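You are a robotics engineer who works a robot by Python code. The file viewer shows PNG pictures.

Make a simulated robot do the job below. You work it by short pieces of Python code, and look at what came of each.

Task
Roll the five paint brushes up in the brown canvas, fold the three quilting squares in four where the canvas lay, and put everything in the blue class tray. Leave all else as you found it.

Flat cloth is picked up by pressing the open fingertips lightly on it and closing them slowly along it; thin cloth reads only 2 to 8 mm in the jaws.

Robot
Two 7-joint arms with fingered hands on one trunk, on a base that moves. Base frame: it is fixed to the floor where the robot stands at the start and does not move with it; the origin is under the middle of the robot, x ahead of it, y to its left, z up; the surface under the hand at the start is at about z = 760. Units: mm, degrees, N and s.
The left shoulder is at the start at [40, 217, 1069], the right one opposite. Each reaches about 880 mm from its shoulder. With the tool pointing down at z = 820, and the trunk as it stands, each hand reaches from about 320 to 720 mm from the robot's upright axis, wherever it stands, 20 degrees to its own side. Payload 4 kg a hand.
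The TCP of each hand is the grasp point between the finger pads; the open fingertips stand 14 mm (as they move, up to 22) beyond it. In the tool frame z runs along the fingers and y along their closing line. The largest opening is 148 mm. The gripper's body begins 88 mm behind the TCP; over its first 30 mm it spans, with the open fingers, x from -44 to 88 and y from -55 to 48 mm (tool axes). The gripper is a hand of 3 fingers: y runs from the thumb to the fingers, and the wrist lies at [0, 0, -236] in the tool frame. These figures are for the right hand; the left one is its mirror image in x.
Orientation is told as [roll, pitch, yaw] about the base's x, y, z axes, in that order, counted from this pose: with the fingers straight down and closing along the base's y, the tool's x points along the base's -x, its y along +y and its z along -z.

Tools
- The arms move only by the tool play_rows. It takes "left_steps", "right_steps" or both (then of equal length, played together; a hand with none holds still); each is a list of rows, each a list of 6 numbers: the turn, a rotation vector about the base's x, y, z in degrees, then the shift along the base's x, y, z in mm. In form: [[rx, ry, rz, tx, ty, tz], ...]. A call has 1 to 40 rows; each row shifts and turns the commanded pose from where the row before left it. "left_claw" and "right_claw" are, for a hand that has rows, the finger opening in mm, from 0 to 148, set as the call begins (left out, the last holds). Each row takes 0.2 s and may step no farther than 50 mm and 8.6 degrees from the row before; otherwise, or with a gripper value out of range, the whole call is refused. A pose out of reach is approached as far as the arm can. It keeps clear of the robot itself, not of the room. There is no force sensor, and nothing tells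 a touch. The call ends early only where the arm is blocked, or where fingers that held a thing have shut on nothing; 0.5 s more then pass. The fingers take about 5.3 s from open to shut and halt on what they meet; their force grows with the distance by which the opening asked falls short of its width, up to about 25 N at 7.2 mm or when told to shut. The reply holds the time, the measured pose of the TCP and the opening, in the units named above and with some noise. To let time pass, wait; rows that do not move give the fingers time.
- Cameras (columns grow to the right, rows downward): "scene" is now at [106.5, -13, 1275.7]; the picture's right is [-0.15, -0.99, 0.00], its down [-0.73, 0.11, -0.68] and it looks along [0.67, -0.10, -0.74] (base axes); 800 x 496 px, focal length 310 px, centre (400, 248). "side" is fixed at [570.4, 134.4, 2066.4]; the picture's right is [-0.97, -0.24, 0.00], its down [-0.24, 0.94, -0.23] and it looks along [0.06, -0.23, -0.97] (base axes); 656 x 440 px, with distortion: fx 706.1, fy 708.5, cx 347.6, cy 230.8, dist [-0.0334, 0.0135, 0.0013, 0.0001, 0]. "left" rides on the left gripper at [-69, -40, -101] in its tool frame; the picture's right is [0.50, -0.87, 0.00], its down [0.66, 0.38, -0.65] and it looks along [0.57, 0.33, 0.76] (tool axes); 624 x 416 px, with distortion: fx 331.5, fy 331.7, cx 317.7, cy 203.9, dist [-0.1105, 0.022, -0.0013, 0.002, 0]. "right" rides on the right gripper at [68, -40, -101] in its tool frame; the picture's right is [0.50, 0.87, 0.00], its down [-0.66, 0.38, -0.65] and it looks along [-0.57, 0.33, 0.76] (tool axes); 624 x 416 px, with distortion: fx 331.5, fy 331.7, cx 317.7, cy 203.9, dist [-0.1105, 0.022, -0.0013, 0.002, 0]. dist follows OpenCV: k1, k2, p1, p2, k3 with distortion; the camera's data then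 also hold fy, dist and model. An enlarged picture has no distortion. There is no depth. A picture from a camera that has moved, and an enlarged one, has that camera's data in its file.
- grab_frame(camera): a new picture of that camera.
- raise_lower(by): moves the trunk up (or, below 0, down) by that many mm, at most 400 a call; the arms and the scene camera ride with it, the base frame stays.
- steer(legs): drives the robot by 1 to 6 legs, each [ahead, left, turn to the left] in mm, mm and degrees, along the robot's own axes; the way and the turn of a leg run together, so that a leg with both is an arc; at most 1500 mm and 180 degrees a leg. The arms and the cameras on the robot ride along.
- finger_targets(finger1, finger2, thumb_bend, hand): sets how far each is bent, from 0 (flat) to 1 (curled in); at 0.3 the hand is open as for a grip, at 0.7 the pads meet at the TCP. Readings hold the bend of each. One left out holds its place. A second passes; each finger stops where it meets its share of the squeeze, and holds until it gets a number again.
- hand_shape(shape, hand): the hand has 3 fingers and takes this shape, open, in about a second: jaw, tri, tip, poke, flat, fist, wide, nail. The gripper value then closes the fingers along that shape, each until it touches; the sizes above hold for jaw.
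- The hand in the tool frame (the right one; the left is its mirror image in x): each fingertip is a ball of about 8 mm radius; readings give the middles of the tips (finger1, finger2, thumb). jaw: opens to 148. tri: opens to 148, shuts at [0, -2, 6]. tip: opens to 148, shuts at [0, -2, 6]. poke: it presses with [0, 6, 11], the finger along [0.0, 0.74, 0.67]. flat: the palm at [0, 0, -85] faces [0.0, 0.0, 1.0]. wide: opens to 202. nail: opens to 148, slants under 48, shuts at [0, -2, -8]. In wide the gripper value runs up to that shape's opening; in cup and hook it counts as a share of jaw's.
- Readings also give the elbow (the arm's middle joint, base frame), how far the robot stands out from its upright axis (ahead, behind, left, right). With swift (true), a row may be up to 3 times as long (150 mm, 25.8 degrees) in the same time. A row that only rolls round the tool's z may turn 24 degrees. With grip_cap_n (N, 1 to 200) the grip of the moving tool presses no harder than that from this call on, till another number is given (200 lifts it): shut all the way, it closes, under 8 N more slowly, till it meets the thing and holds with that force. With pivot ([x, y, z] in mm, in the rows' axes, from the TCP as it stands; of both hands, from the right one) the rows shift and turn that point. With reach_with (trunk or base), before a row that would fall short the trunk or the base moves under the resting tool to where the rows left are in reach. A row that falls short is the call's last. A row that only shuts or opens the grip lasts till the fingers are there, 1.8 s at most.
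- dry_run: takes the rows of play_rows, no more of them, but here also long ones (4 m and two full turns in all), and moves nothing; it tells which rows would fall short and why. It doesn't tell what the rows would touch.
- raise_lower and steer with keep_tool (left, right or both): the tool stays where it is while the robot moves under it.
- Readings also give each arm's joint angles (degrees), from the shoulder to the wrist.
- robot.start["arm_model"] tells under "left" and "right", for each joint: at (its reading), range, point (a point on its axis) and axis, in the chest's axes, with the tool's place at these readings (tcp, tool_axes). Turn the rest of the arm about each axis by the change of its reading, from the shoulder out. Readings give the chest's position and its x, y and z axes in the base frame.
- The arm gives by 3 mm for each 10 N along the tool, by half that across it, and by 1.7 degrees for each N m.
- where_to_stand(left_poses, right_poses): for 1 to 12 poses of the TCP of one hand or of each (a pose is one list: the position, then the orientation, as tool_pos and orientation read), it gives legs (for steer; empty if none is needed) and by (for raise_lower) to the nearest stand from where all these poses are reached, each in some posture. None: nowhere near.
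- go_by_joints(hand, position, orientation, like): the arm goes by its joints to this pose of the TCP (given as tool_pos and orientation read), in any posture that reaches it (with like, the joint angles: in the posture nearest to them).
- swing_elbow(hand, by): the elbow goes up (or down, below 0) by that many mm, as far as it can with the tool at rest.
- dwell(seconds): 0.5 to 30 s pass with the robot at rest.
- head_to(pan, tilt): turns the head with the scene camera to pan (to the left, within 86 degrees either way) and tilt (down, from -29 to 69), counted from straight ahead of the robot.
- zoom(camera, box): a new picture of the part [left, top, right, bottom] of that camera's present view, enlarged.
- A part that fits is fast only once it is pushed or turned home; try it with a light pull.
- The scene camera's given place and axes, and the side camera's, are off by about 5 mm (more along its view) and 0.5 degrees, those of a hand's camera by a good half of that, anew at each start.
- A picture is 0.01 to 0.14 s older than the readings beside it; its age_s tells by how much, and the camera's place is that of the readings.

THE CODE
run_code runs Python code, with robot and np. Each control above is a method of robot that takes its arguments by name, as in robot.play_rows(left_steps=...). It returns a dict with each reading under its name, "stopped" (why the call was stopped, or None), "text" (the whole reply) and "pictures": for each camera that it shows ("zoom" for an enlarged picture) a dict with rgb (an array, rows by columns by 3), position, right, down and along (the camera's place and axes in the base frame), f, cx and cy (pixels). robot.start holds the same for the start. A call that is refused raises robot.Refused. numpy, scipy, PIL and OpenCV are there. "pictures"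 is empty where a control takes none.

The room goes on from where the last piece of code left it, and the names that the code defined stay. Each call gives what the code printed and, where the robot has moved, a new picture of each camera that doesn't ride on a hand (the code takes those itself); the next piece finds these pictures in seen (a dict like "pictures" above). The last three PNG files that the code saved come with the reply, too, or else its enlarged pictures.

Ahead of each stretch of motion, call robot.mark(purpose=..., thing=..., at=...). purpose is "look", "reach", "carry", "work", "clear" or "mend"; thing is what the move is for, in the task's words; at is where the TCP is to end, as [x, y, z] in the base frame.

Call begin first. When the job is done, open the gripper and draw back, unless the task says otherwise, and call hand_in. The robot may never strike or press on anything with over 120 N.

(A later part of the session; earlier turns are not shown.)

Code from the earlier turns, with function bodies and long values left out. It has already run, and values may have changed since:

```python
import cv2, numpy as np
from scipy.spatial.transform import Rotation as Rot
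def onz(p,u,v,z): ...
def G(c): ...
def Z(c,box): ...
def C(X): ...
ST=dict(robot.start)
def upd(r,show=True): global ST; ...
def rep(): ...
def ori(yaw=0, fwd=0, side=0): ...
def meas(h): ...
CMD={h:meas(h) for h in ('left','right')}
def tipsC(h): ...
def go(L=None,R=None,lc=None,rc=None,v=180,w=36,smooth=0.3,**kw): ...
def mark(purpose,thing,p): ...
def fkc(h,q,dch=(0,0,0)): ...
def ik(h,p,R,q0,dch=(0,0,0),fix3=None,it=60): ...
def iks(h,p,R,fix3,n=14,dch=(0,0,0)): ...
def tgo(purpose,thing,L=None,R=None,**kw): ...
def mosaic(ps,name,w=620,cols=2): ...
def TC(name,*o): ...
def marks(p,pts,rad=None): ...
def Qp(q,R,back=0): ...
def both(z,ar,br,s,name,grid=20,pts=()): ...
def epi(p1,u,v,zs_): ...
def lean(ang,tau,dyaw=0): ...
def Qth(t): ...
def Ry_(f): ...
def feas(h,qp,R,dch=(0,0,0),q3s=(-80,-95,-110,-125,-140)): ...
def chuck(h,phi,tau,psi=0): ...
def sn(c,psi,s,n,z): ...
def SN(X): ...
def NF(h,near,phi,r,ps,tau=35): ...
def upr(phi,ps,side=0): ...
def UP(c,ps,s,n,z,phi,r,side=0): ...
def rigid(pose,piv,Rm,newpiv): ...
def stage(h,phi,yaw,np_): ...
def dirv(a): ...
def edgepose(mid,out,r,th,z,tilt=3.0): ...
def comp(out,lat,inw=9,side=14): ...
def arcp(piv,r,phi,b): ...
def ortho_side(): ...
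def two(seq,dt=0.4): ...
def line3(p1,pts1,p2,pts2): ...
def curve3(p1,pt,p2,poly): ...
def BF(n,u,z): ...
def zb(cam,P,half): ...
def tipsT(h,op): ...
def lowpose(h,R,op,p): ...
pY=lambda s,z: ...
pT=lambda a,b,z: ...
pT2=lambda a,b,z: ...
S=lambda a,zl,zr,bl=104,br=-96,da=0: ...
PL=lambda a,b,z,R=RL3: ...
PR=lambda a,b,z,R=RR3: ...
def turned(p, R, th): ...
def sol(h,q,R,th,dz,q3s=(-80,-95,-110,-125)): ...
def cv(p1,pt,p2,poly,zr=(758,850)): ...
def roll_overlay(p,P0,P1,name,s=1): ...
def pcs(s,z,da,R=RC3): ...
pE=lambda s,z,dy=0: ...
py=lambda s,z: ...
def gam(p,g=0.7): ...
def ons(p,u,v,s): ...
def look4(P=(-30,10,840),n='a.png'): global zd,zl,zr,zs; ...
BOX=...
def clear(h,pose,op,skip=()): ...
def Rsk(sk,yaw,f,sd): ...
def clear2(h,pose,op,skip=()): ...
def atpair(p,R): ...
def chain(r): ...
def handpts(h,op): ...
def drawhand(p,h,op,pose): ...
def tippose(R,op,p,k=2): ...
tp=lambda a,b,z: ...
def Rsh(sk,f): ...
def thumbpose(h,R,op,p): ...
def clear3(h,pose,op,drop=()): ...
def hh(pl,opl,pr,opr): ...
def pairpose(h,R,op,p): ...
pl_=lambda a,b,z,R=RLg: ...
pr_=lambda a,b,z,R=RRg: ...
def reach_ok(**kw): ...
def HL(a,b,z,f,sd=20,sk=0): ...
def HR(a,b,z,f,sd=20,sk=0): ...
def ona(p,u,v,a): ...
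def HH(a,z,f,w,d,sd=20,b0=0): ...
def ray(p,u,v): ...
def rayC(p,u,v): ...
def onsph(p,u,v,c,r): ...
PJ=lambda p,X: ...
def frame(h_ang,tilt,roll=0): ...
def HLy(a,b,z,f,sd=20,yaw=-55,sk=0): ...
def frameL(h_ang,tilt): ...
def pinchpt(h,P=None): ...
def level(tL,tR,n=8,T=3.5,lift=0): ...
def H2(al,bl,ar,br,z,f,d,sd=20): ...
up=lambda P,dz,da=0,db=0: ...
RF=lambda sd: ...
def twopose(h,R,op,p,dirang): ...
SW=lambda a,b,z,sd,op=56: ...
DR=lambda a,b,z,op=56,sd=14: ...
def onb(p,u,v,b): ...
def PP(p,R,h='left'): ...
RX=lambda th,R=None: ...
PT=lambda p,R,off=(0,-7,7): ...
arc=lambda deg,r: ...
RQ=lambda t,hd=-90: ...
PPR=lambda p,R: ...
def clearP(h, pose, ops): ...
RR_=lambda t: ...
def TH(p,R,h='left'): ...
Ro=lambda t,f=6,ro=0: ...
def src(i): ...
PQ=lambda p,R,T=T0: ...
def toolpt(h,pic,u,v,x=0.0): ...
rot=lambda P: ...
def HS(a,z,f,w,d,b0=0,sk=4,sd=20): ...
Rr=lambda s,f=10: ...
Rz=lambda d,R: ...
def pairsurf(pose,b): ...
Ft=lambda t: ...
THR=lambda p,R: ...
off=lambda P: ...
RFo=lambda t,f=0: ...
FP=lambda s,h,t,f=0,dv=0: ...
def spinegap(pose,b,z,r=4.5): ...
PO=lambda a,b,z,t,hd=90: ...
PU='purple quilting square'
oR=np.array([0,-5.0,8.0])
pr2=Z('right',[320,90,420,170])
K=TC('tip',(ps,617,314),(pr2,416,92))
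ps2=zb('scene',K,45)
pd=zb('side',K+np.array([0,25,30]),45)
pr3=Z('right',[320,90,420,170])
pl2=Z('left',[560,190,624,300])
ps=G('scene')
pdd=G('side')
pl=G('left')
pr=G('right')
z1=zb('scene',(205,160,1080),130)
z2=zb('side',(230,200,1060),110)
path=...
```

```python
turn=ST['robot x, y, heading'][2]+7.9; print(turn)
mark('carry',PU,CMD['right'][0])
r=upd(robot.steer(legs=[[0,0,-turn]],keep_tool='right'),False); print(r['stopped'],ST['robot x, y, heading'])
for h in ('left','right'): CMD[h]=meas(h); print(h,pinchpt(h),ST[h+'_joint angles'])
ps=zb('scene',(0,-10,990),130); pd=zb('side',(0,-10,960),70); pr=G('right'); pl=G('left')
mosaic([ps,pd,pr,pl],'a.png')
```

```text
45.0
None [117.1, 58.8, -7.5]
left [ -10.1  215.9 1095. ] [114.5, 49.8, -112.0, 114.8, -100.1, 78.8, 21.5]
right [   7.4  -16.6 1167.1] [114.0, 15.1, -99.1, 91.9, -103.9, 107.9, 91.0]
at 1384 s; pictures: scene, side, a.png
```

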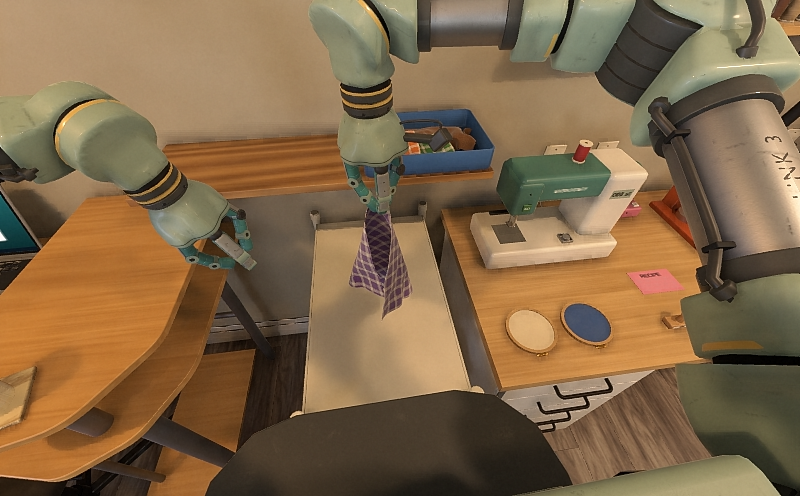

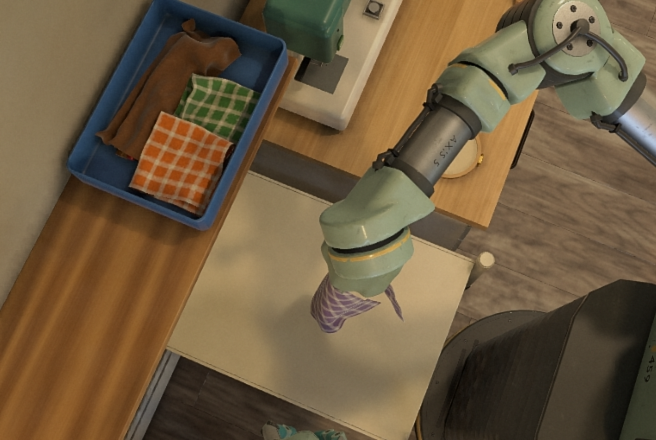

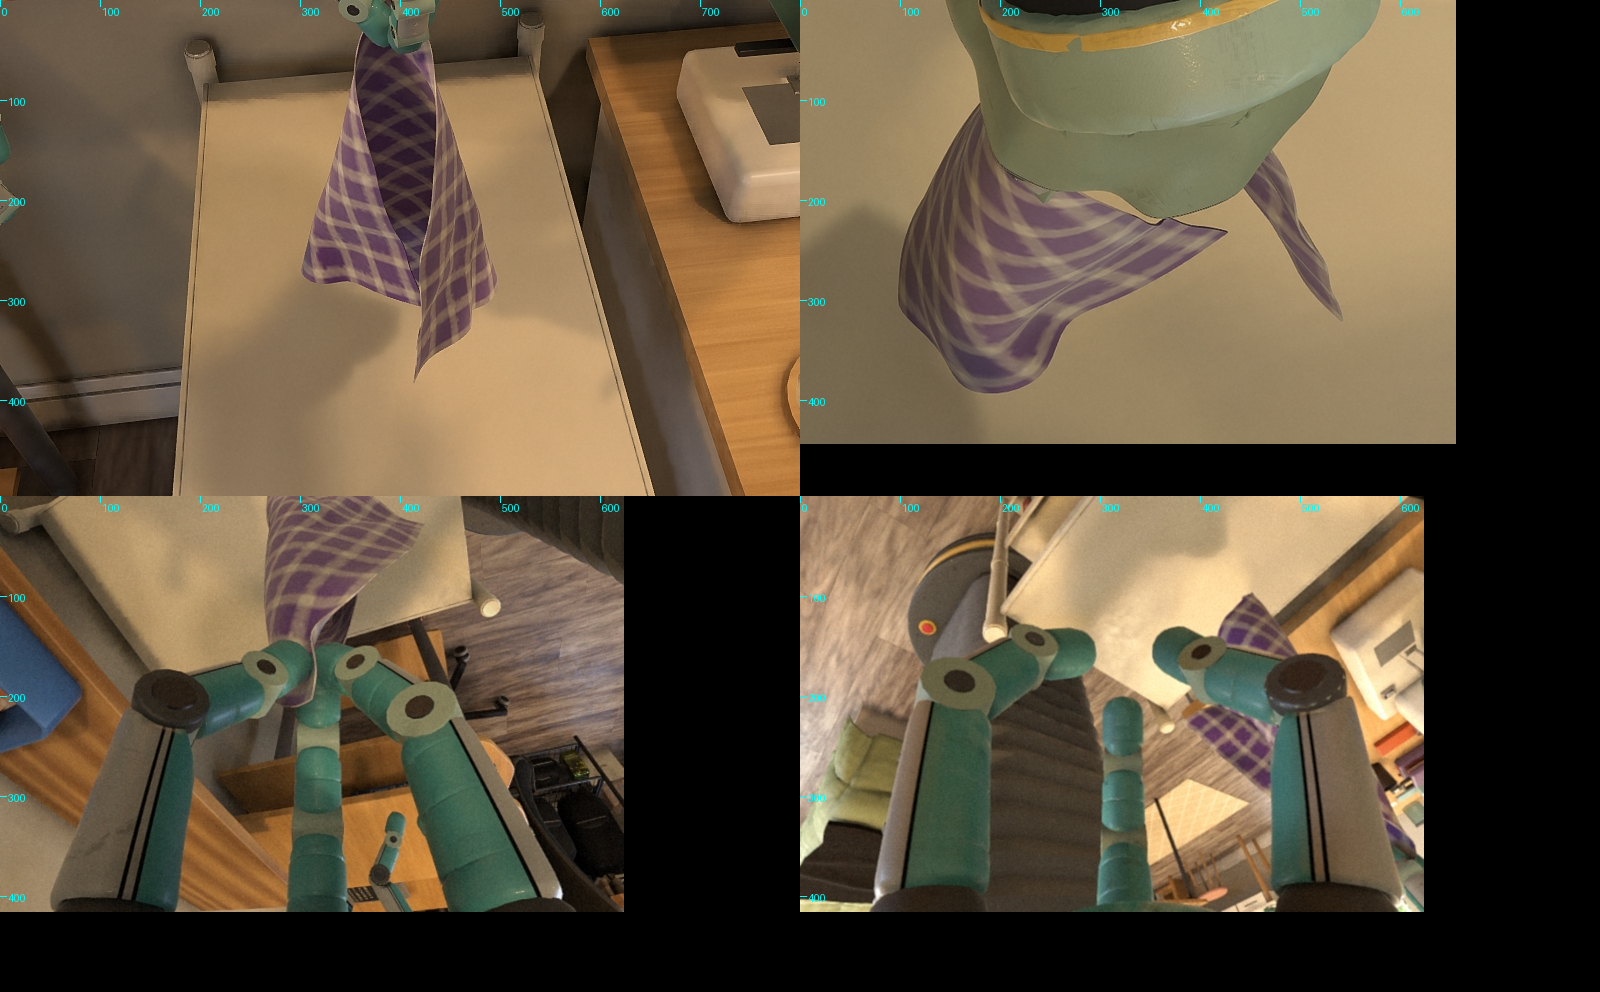

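```python
print([ (j['range']) for j in robot.start['arm_model']['right']['joints']] if 'joints' in robot.start['arm_model']['right'] else robot.start['arm_model']['right'])
print(ST["right joints allow a turn about the tool's z of"],ST["left joints allow a turn about the tool's z of"])
Fr=TC('FR',(ps,415,381),(pd,542,320)); Kk=TC('K',(ps,424,306),(pd,427,232),(pr,421,33))
print(np.linalg.norm(Fr-pinchpt('right')),np.linalg.norm(Kk-pinchpt('right')))
zr=Z('right',[250,130,380,217]); s2=zb('scene',pinchpt('right'),30); s3=zb('scene',Fr+[0,0,10],35); d3=zb('side',Fr,30)
mosaic([zr,s2,s3,d3],'a.png')
```

```text
{'at': [93.01, 51.62, -75.61, 114.34, -129.23, 131.46, 106.02], 'range': [[-66.0, 170.0], [-23.0, 147.0], [-147.0, 147.0], [2.0, 144.0], [-164.0, 164.0], [-164.0, 164.0], [-172.0, 172.0]], 'point': [[35.3, -145.8, 1.1], [35.3, -216.0, 1.1], [103.2, -301.9, 5.0], [284.1, -484.2, 22.9], [347.8, -420.7, 49.8], [427.6, -256.2, 97.1], [427.9, -256.1, 42.1]], 'axis': [[0.0, -1.0, 0.0006], [0.0569, -0.0006, -0.9984], [0.6199, -0.7838, 0.0358], [-0.2497, -0.1538, 0.956], [0.4222, 0.8712, 0.2504], [-0.2366, 0.8327, -0.5007], [0.0069, 0.0014, -1.0]], 'slides': [False, False, False, False, False, False, False], 'tcp': [429.2, -255.8, -138.6], 'tool_axes': [[-1.0, -0.0013, -0.0069], [-0.0014, 1.0, 0.0013], [0.0069, 0.0014, -1.0]]}
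[70.0, -280.0] [190.0, -150.0]
FR [-77.6  -9.4 957.7] [0.8, 0.8]
K [ -50.4  -16.4 1005.5] [5.3, 18.9, 15.2]
226.1245409748339 171.62707868305566
at 1384 s; pictures: a.png
```

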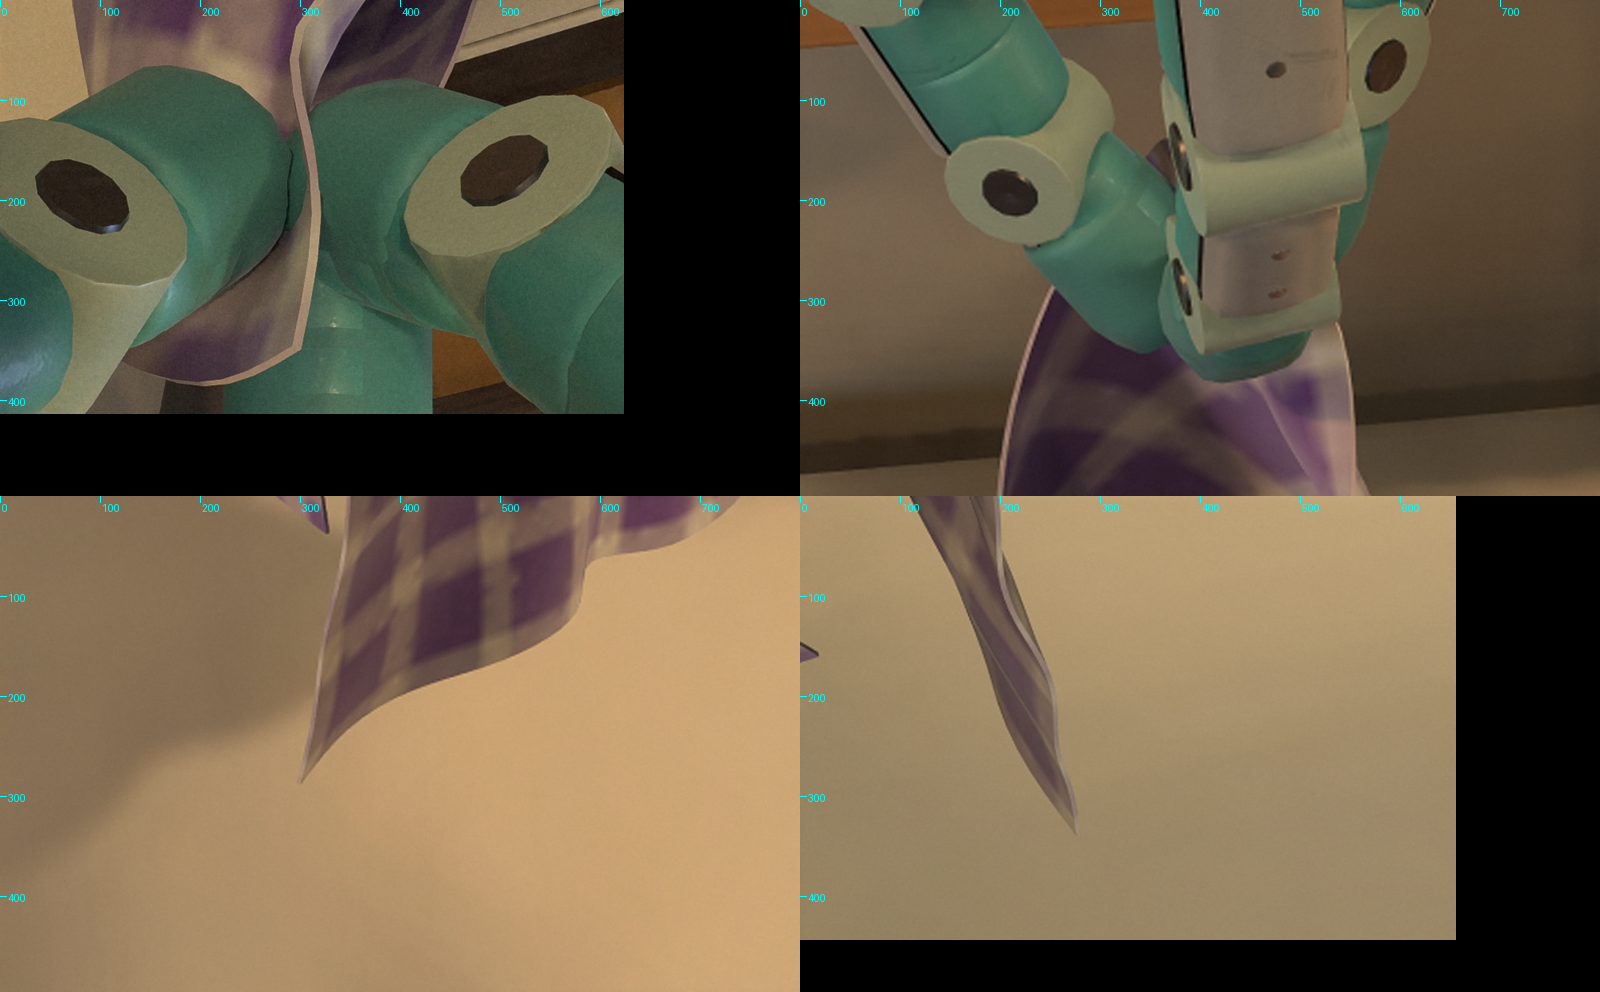

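```python
def HRx(a,b,z,f,sd=20,yaw=-90,sk=0): return Qp((a,b,z),Rsk(sk,yaw,f,sd))
for yaw in (-90,-70,-50):
    path=[Qp((0,-60,1130),ori(-20)),HRx(-40,-106,1090,6,yaw=yaw),HRx(-110,-106,1055,-7,yaw=yaw),HRx(-207,-106,1012,-20,yaw=yaw),HRx(-210,-106,930,-20,yaw=yaw),HRx(-100,-106,870,-6,yaw=yaw),HRx(156,-106,812,21,yaw=yaw),HRx(29,-105,855,19,yaw=yaw),HRx(-37,-104,778,18,yaw=yaw)]
    r=go(R=path,dry=True)
print(ST['right_joint angles'])
```

```text
45 rows: right hand would fall short: row 16, 17, 18, 19, 20, 21, 22, 23, 24, 25, 26, 27, 28, 29, 30, 31, 32, 33, 34, 35, 36, 37, 38, 39, 40 (row 16: joint 5, 7 at its end (1 is at the shoulder); short by 6.0 mm and 6.0 degrees; another posture of the arm reaches the last pose; with reach_with the robot looks for a place from which the rows are in reach)
right fingertips at the last pose, as now bent (base frame): [[541.0, -112.0, 778.0], [543.0, -122.0, 774.0], [527.0, -115.0, 773.0]]
42 rows: right hand would fall short: row 19, 20, 21, 22, 23, 24, 37, 38, 39, 40 (row 19: joint 5, 6, 7 at its end (1 is at the shoulder); short by 25.0 mm and 3.0 degrees; another posture of the arm reaches the last pose; with reach_with the robot looks for a place from which the rows are in reach)
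right fingertips at the last pose, as now bent (base frame): [[538.0, -112.0, 778.0], [543.0, -121.0, 775.0], [527.0, -120.0, 772.0]]
40 rows: every row is in reach
right fingertips at the last pose, as now bent (base frame): [[537.0, -112.0, 777.0], [544.0, -119.0, 776.0], [529.0, -123.0, 771.0]]
[114.0, 15.1, -99.1, 91.9, -103.9, 107.9, 91.0]
at 1384 s; pictures: scene, side
```

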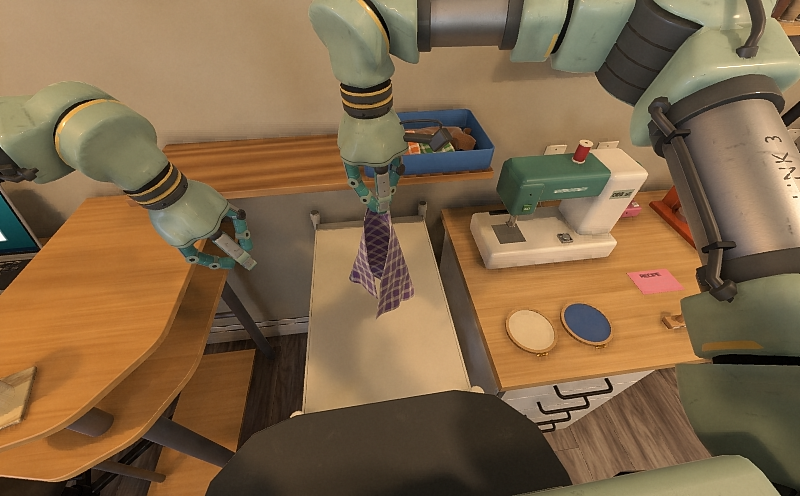

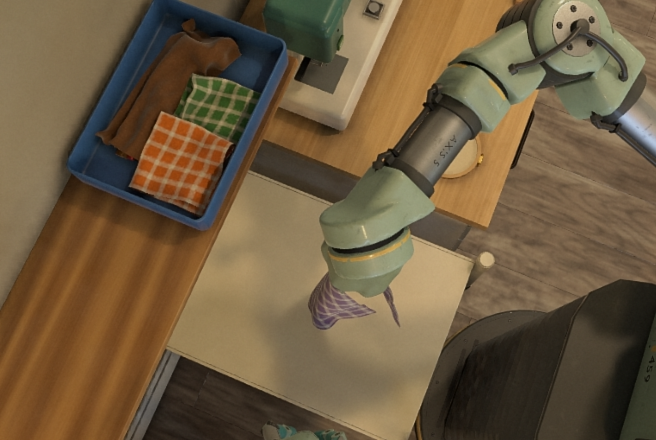

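```python
for yaw,sd in ((-60,20),(-60,10),(-60,28),(-65,20)):
    path=[Qp((0,-60,1130),ori(-20))]+[HRx(*x,sd=sd,yaw=yaw) for x in [(-40,-106,1090,6),(-110,-106,1055,-7),(-207,-106,1012,-20),(-210,-106,930,-20),(-100,-106,870,-6),(156,-106,812,21),(29,-105,855,19),(-37,-104,778,18)]]
    print(yaw,sd,reach_ok(R=path))
for hd_,t_ in ((-20,58),(-30,58),(-40,58),(-30,45),(-45,65),(-55,58)):
    R_=frameL(hd_,t_); Pg=np.array([-60,-18,967.])
    print(hd_,t_,reach_ok(L=[Qp((-90,130,1030),frameL(hd_-20,t_*0.7)),Qp(Pg,R_,55),Qp(Pg,R_)],w=42))
ps=zb('scene',(-40,-10,980),60); pd=zb('side',(-40,-10,960),45); pr=Z('right',[300,0,480,120]); pl=Z('left',[360,170,510,270])
mosaic([ps,pd,pr,pl],'a.png'); print(ST['trunk travel left (down, up)'])
```

```text
-60 20 False
-60 10 False
-60 28 True
-65 20 False
-20 58 False
-30 58 False
-40 58 False
-30 45 False
-45 65 False
-55 58 False
[-442.0, 64.0]
at 1384 s; pictures: scene, side, a.png
```

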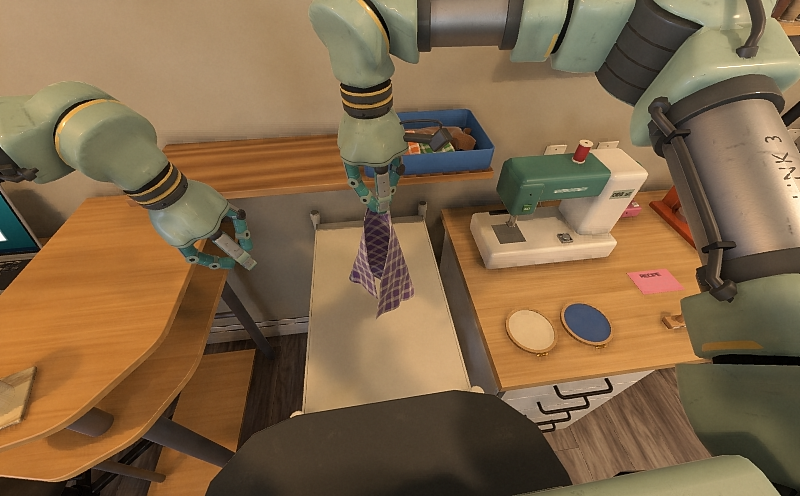

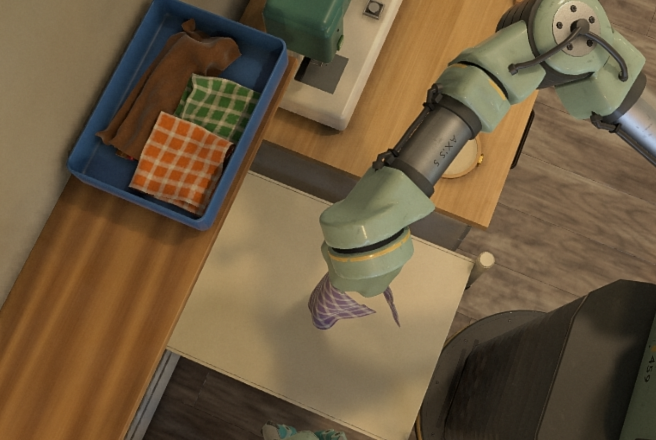

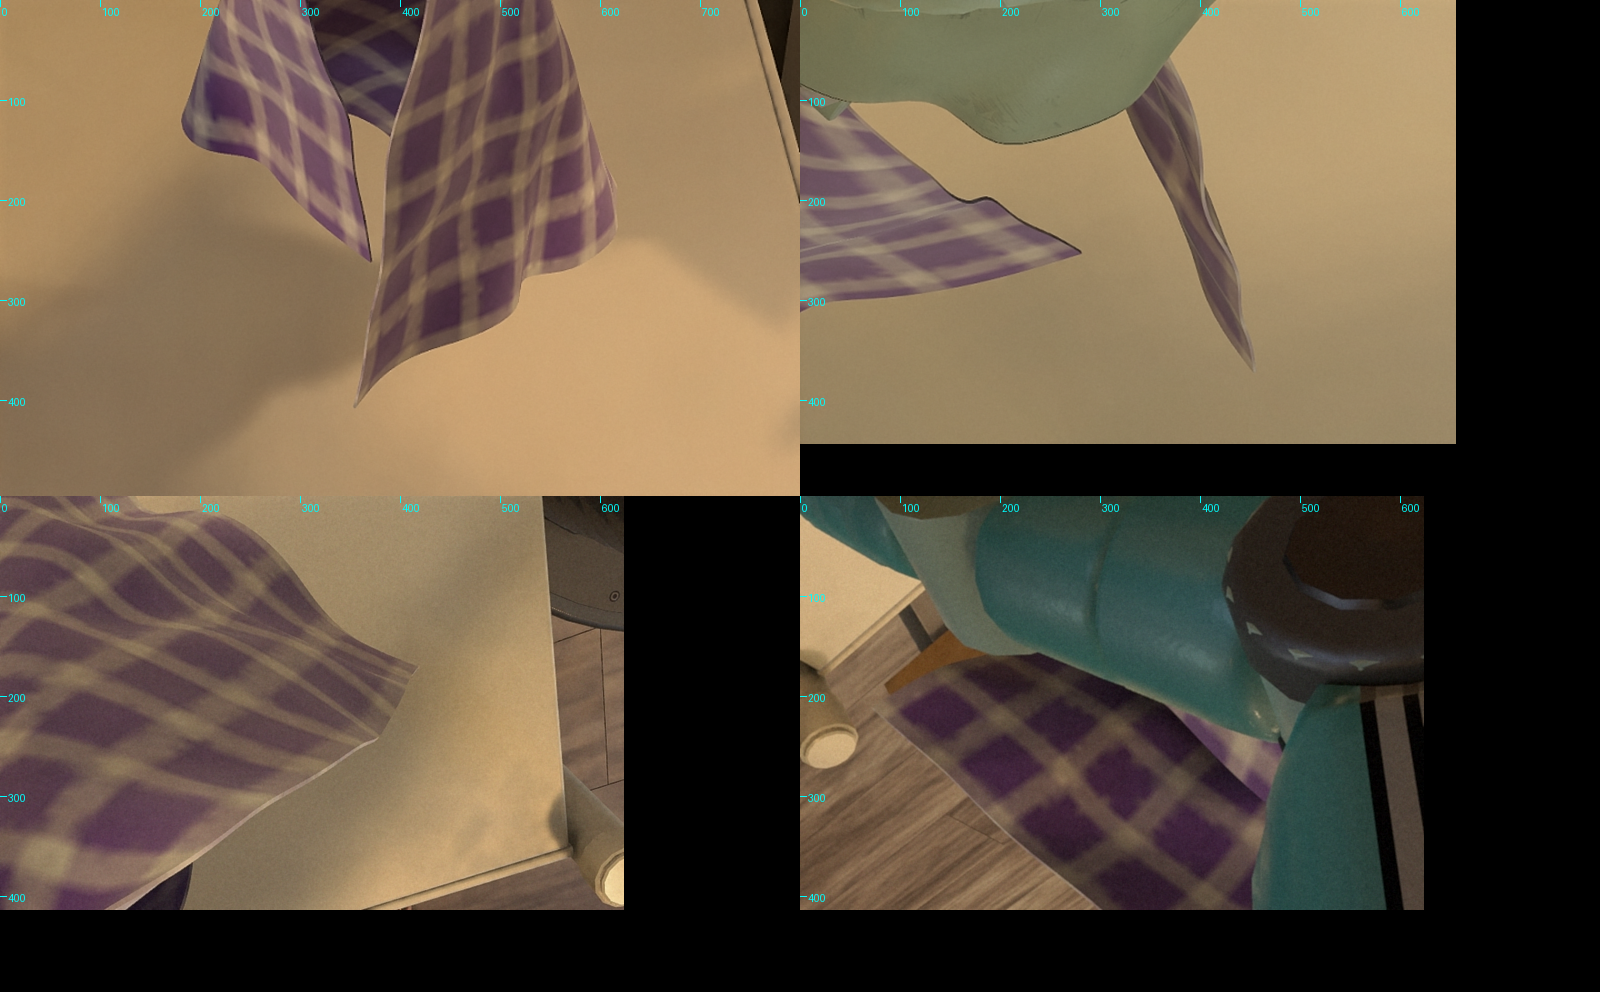

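```python
Fr=TC('FR',(ps,355,407),(pd,454,372),(pr,418,170),(pl,70,213)); Kk=TC('K',(ps,371,262),(pd,282,252))
e_top=TC('top',(ps,388,160),(pr,377,243),(pd,403,185))
for hd_,t_,Pg in ((-30,58,(-60,-18,967)),(-55,58,(-60,-18,967)),(-70,58,(20,0,967)),(-60,58,(20,-20,967)),(-80,58,(20,0,967)),(-50,55,(50,-20,967)),(-70,58,(-20,0,967))):
    R_=frameL(hd_,t_); Pg=np.array(Pg,float)
    r=go(L=[Qp(Pg,R_,55),Qp(Pg,R_)],w=42,dry=True)
```

```text
FR [-75.6   8.4 960. ] [1.2, 0.5, 0.8, 0.9]
K [-32.  -0. 964.] [0.0, 0.0]
top [ -51.1   -7.8 1043.6] [2.5, 3.1, 3.8]
13 rows: left hand would fall short: row 7, 8, 9, 10, 11, 12 (row 7: joint 4 at its end (1 is at the shoulder); short by 4.0 mm and 1.0 degrees; another posture of the arm reaches the last pose; with reach_with the robot looks for a place from which the rows are in reach)
left fingertips at the last pose, as now bent (base frame): [[514.0, -30.0, 952.0], [529.0, -42.0, 982.0], [542.0, -12.0, 967.0]]
11 rows: left hand would fall short: row 9, 10, 11 (row 9: joint 5 at its end (1 is at the shoulder); short by 12.0 mm and 2.0 degrees; another posture of the arm reaches the last pose; with reach_with the robot looks for a place from which the rows are in reach)
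left fingertips at the last pose, as now bent (base frame): [[515.0, -24.0, 952.0], [523.0, -41.0, 983.0], [548.0, -19.0, 967.0]]
10 rows: every row is in reach
left fingertips at the last pose, as now bent (base frame): [[598.0, -15.0, 952.0], [602.0, -34.0, 982.0], [631.0, -19.0, 967.0]]
11 rows: every row is in reach
left fingertips at the last pose, as now bent (base frame): [[594.0, -37.0, 952.0], [601.0, -55.0, 982.0], [627.0, -35.0, 967.0]]
10 rows: every row is in reach
left fingertips at the last pose, as now bent (base frame): [[600.0, -13.0, 952.0], [600.0, -32.0, 983.0], [632.0, -22.0, 967.0]]
12 rows: every row is in reach
left fingertips at the last pose, as now bent (base frame): [[622.0, -44.0, 953.0], [633.0, -62.0, 982.0], [655.0, -36.0, 967.0]]
10 rows: every row is in reach
left fingertips at the last pose, as now bent (base frame): [[559.0, -9.0, 952.0], [562.0, -28.0, 982.0], [592.0, -12.0, 967.0]]
at 1384 s; pictures: scene, side
```

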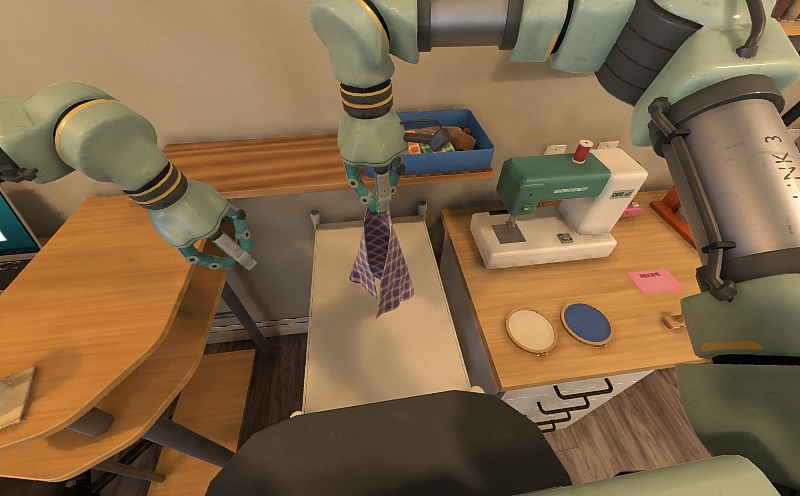

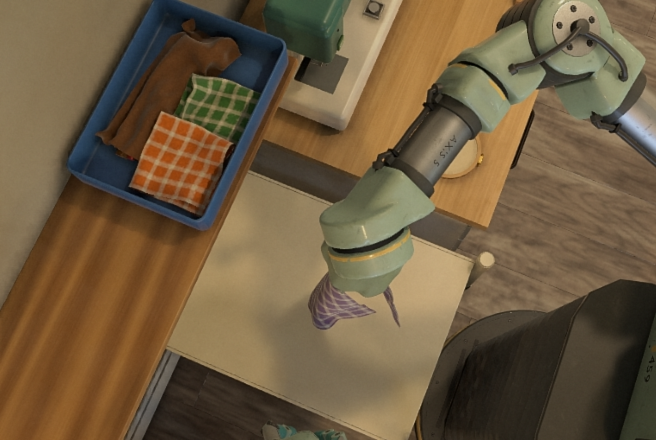

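```python
Rr1=Rot.from_euler('z',-25,degrees=True)*CMD['right'][1]
RG=frameL(-68,58)
Fp=np.array([-5,8,960.]); Pg=Fp+21*np.array([0.34,-0.85,0.4])
Lp=[Qp(Pg-dirv(-68)*75,RG)+(75,),('wait',1.0)]; Rp=[Qp((60,-50,1167),Rr1)+(31,),('wait',1.0)]
print(reach_ok(L=Lp+[Qp(Pg,RG)],R=Rp,w=40,smooth=1.0))
tgo('reach',PU,L=Lp,R=Rp,w=40,smooth=1.0,lc=38,grip_cap_n=8)
ps=zb('scene',(10,0,980),60); pd=zb('side',(10,0,960),50); pr=Z('right',[300,0,480,120]); pl=G('left')
mosaic([ps,pd,pr,pl],'a.png'); print(tipsC('left'))
```

```text
True
left [-28.   63.  971.9] err [-0.1 -1.4  0.3] [0.1 0.1 0.2] grip 38.6 tipz [948.9 988.2 969. ] q [  64   51  -92  120 -126   25   89] elb [-228.  491. 1162.]
right [  59.5  -52.6 1172.5] err [-0.5 -3.  -0.5] [-0.2  0.   0.1] grip 0.0 tipz [1164.2 1162.8 1166. ] q [ 113   16 -102   80 -105  111  102] elb [ -98. -277. 1407.]
[[-43.8  64.5 948.9]
 [-34.6  42.5 988.2]
 [ -0.8  68.4 969. ]]
at 1391 s; pictures: scene, side, a.png
```

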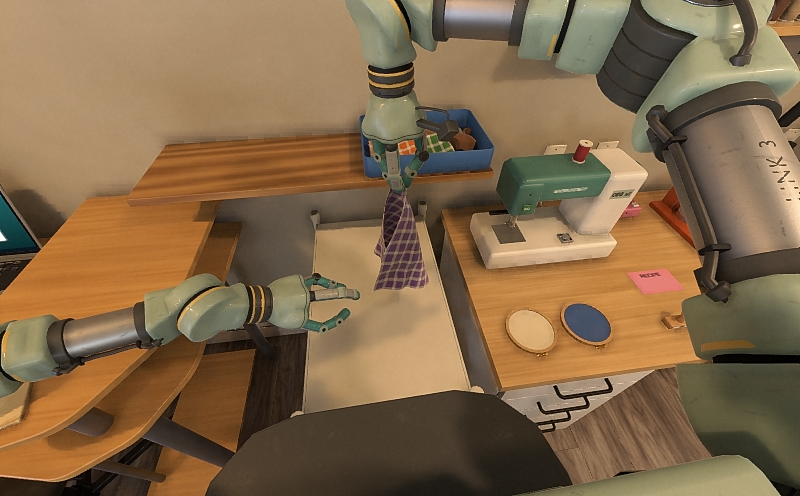

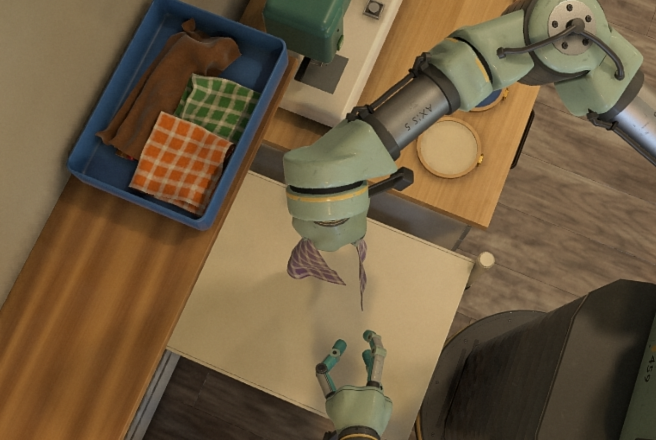

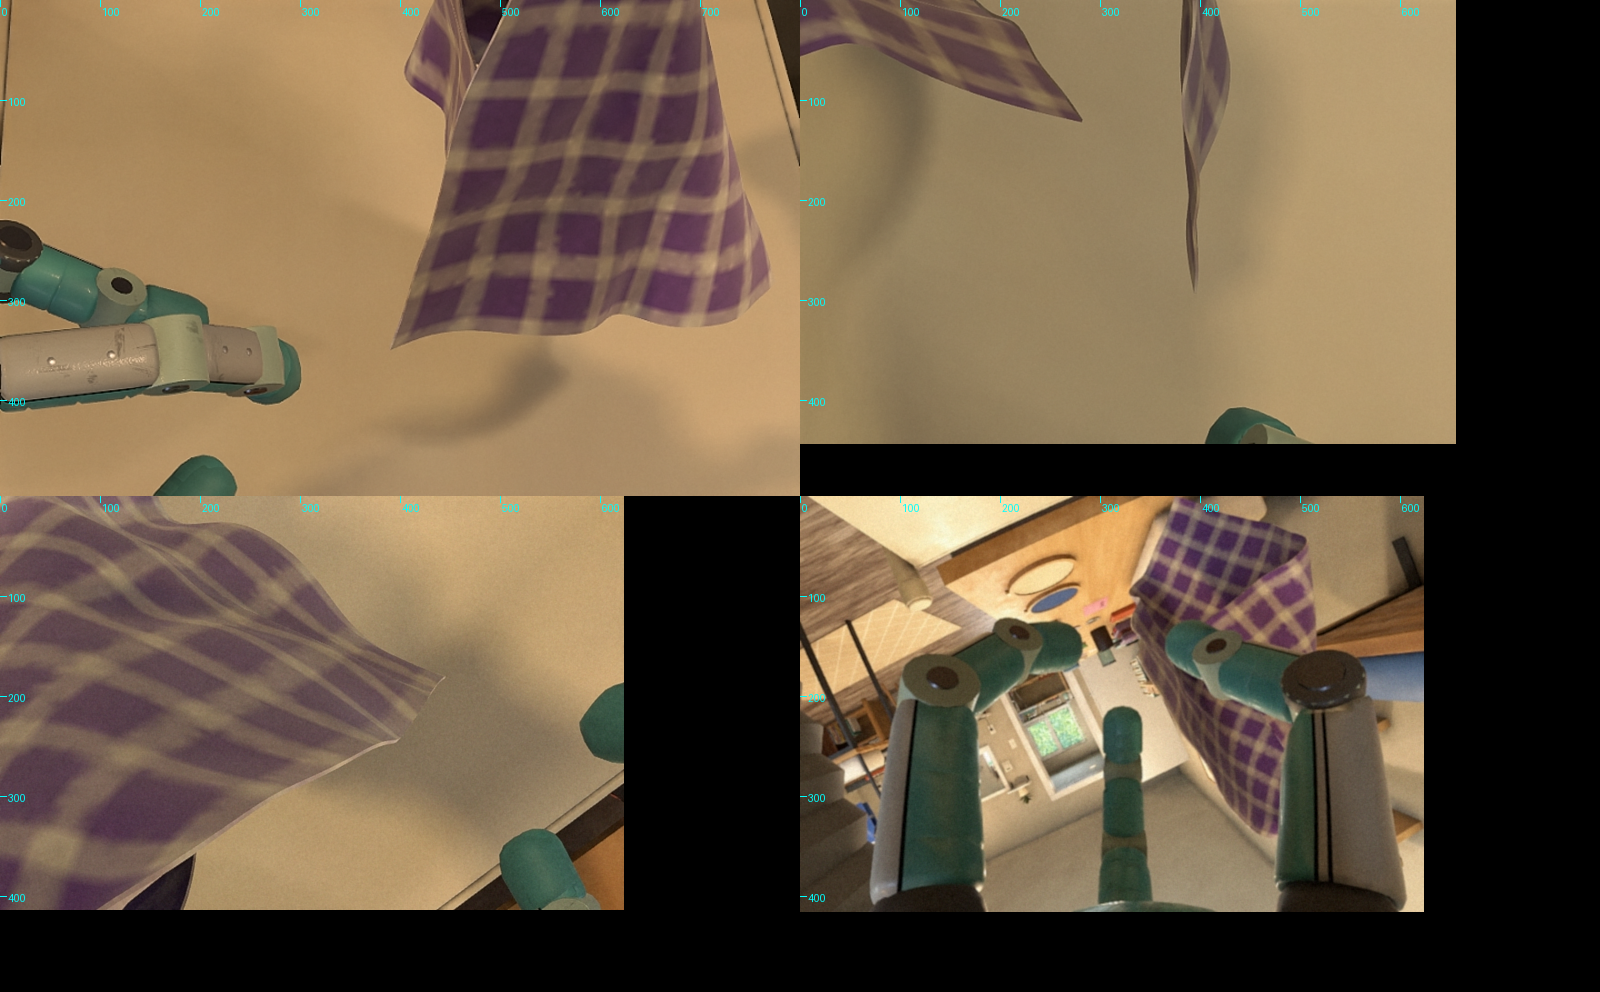

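```python
Fr=TC('FR',(ps,391,349),(pd,394,292),(pr,445,182))
Kk=C(onz(pd,283,121,964)); print(Kk)
top=[(391,349),(420,258),(446,165),(462,105),(500,15)]
bot=[(391,349),(430,334),(480,330),(560,334),(620,314),(700,326)]
for uv in [(420,212),(400,243)]: print('top',uv,cv(pr,uv,ps,top,zr=(950,1100)))
for uv in [(400,165),(350,137),(320,100)]: print('bot',uv,cv(pr,uv,ps,bot,zr=(900,1000)))
ps2=zb('scene',(10,0,980),60); pd2=zb('side',(10,0,960),50); pr2=Z('right',[300,0,480,120]); zl=Z('left',[270,70,420,170])
mosaic([ps2,pd2,pr2,zl],'a.png'); print(PJ(zl,Fr))
```

```text
FR [ -9.9   9.2 960.1] [3.0, 0.4, 2.8]
[ 30.9 -17.8 964. ]
top (420, 212) (np.float64(0.0), array([   1.4,  -17.7, 1045.2]))
top (400, 243) (np.float64(6.3), array([   7.2,  -29.7, 1083. ]))
bot (400, 165) (np.float64(0.1), array([ -2.9,   3.3, 949.2]))
bot (350, 137) (np.float64(0.2), array([  3. , -11.2, 944.8]))
bot (320, 100) (np.float64(0.0), array([  3.6, -24.3, 943. ]))
[259. 350.]
at 1393 s; pictures: a.png
```

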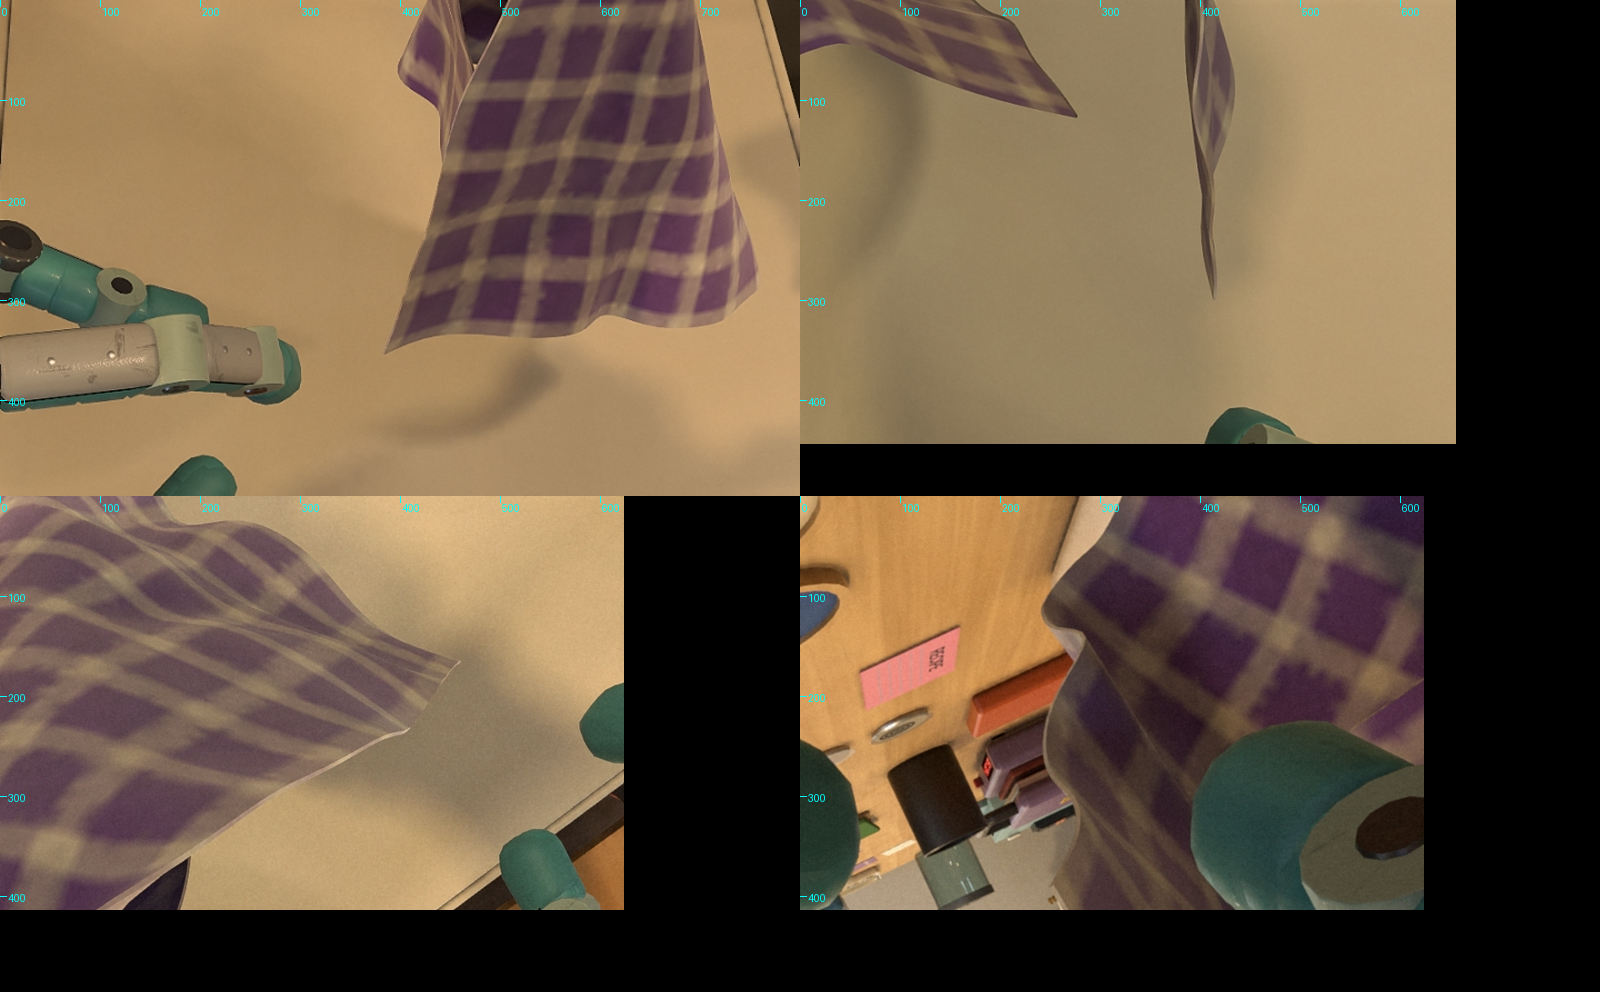

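```python
Pg=np.array([-4.5,-6.8,969.5])
tgo('reach',PU,L=[Qp(Pg,RG)+(65,)],smooth=0.25)
ps2=zb('scene',(0,0,965),35); pd2=zb('side',(0,0,960),40); pr2=Z('right',[340,10,480,103]); zl=Z('left',[230,90,410,210])
mosaic([ps2,pd2,pr2,zl],'a.png'); print(tipsC('left'))
```

```text
left [ -6.6  -3.6 973. ] err [-0.2 -1.5  0.3] [0.1 0.1 0.2] grip 38.6 tipz [950.  989.4 970.1] q [  62   40  -87  116 -136   33   96] elb [-187.  439. 1135.]
[[-22.4  -2.1 950. ]
 [-13.2 -24.1 989.4]
 [ 20.6   1.8 970.1]]
at 1396 s; pictures: scene, side, a.png
```

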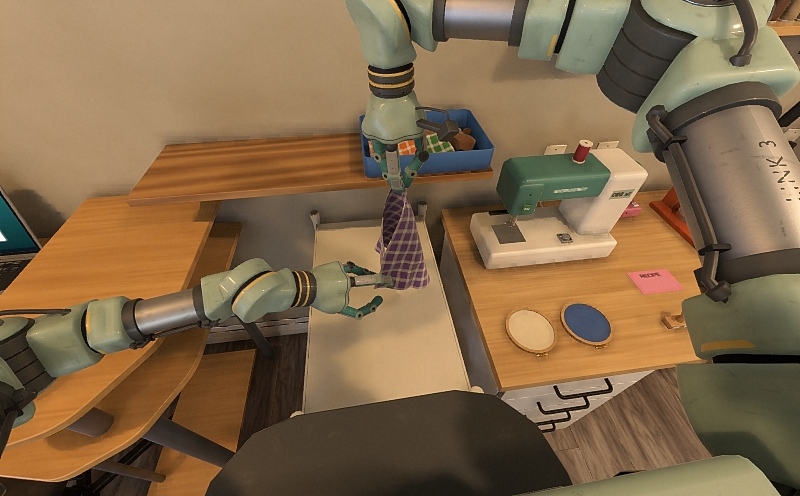

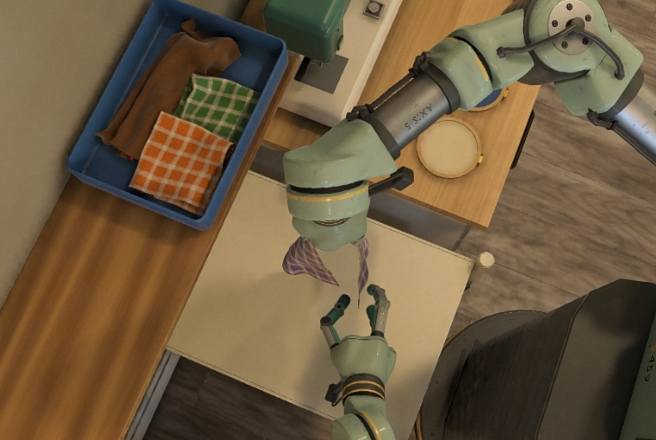

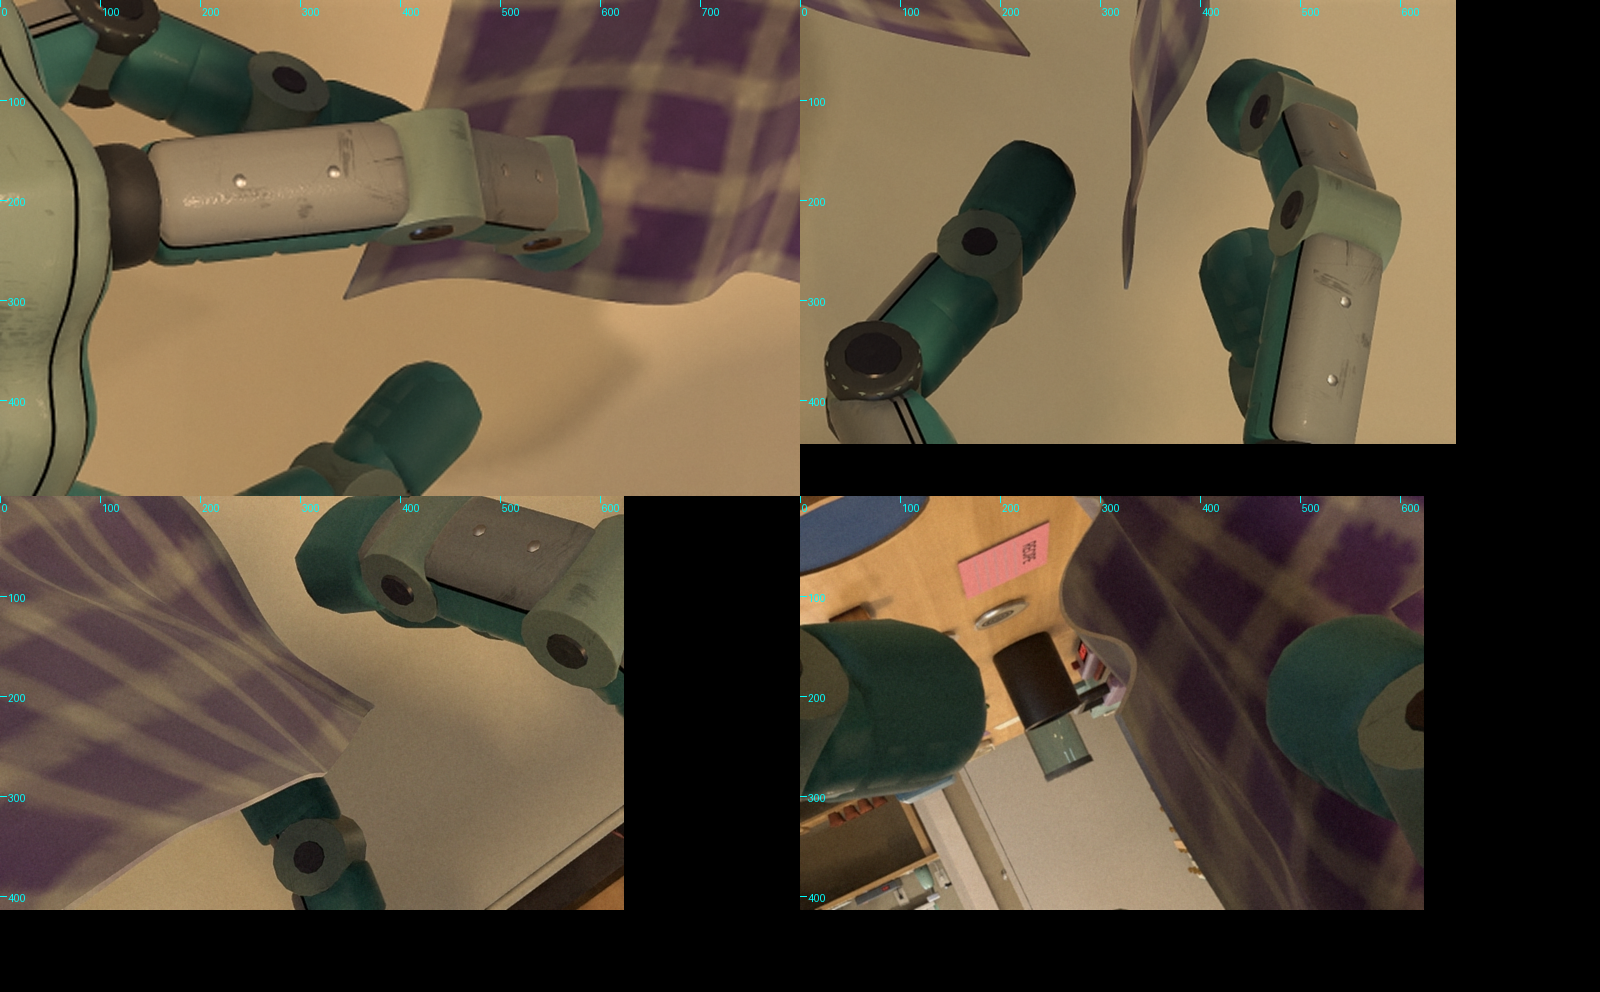

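```python
F2=TC('FR',(ps2,343,299),(pd2,327,290),(zl,314,212))
u1=np.array([0.13,-0.3,0.94]); u2=np.array([0.4,-0.8,-0.45])
Pn=F2+17*u1+14*u2; d=Pn-Pg; n_=dirv(22); d=d-(d@n_)*n_; d=np.clip(d,-4,4); print(Pn,d)
Pg2=Pg+d*0.7
tgo('reach',PU,L=[Qp(Pg2,RG)+(4,),('wait',1.4)],lc=0,grip_cap_n=8)
print(ST['left_fingertips'],ST['right_fingertips'],np.linalg.norm(pinchpt('left')-pinchpt('right')))
ps2=zb('scene',(0,0,965),35); pd2=zb('side',(0,0,960),40); pr2=Z('right',[340,10,480,103]); zl=Z('left',[230,90,410,210])
mosaic([ps2,pd2,pr2,zl],'a.png')
```

```text
FR [ -3.8  11.8 960.3] [1.5, 0.4, 1.3]
[  4.   -4.5 970. ] [ 0.4 -1.   0.5]
left [ -6.4  -4.7 973.9] err [-0.3 -1.9  0.9] [0.1 0.1 0.2] grip 0.0 tipz [966.7 976.7 970.1] q [  62   40  -87  116 -136   33   96] elb [-187.  438. 1135.]
[[-4.4, 4.9, 6.6], [7.5, 3.3, 6.6], [0.1, -8.8, 7.3]] [[5.5, 1.6, 8.3], [-4.9, 3.6, 9.5], [-0.1, -12.1, 7.2]] 211.66339873313564
at 1403 s; pictures: scene, side, a.png
```

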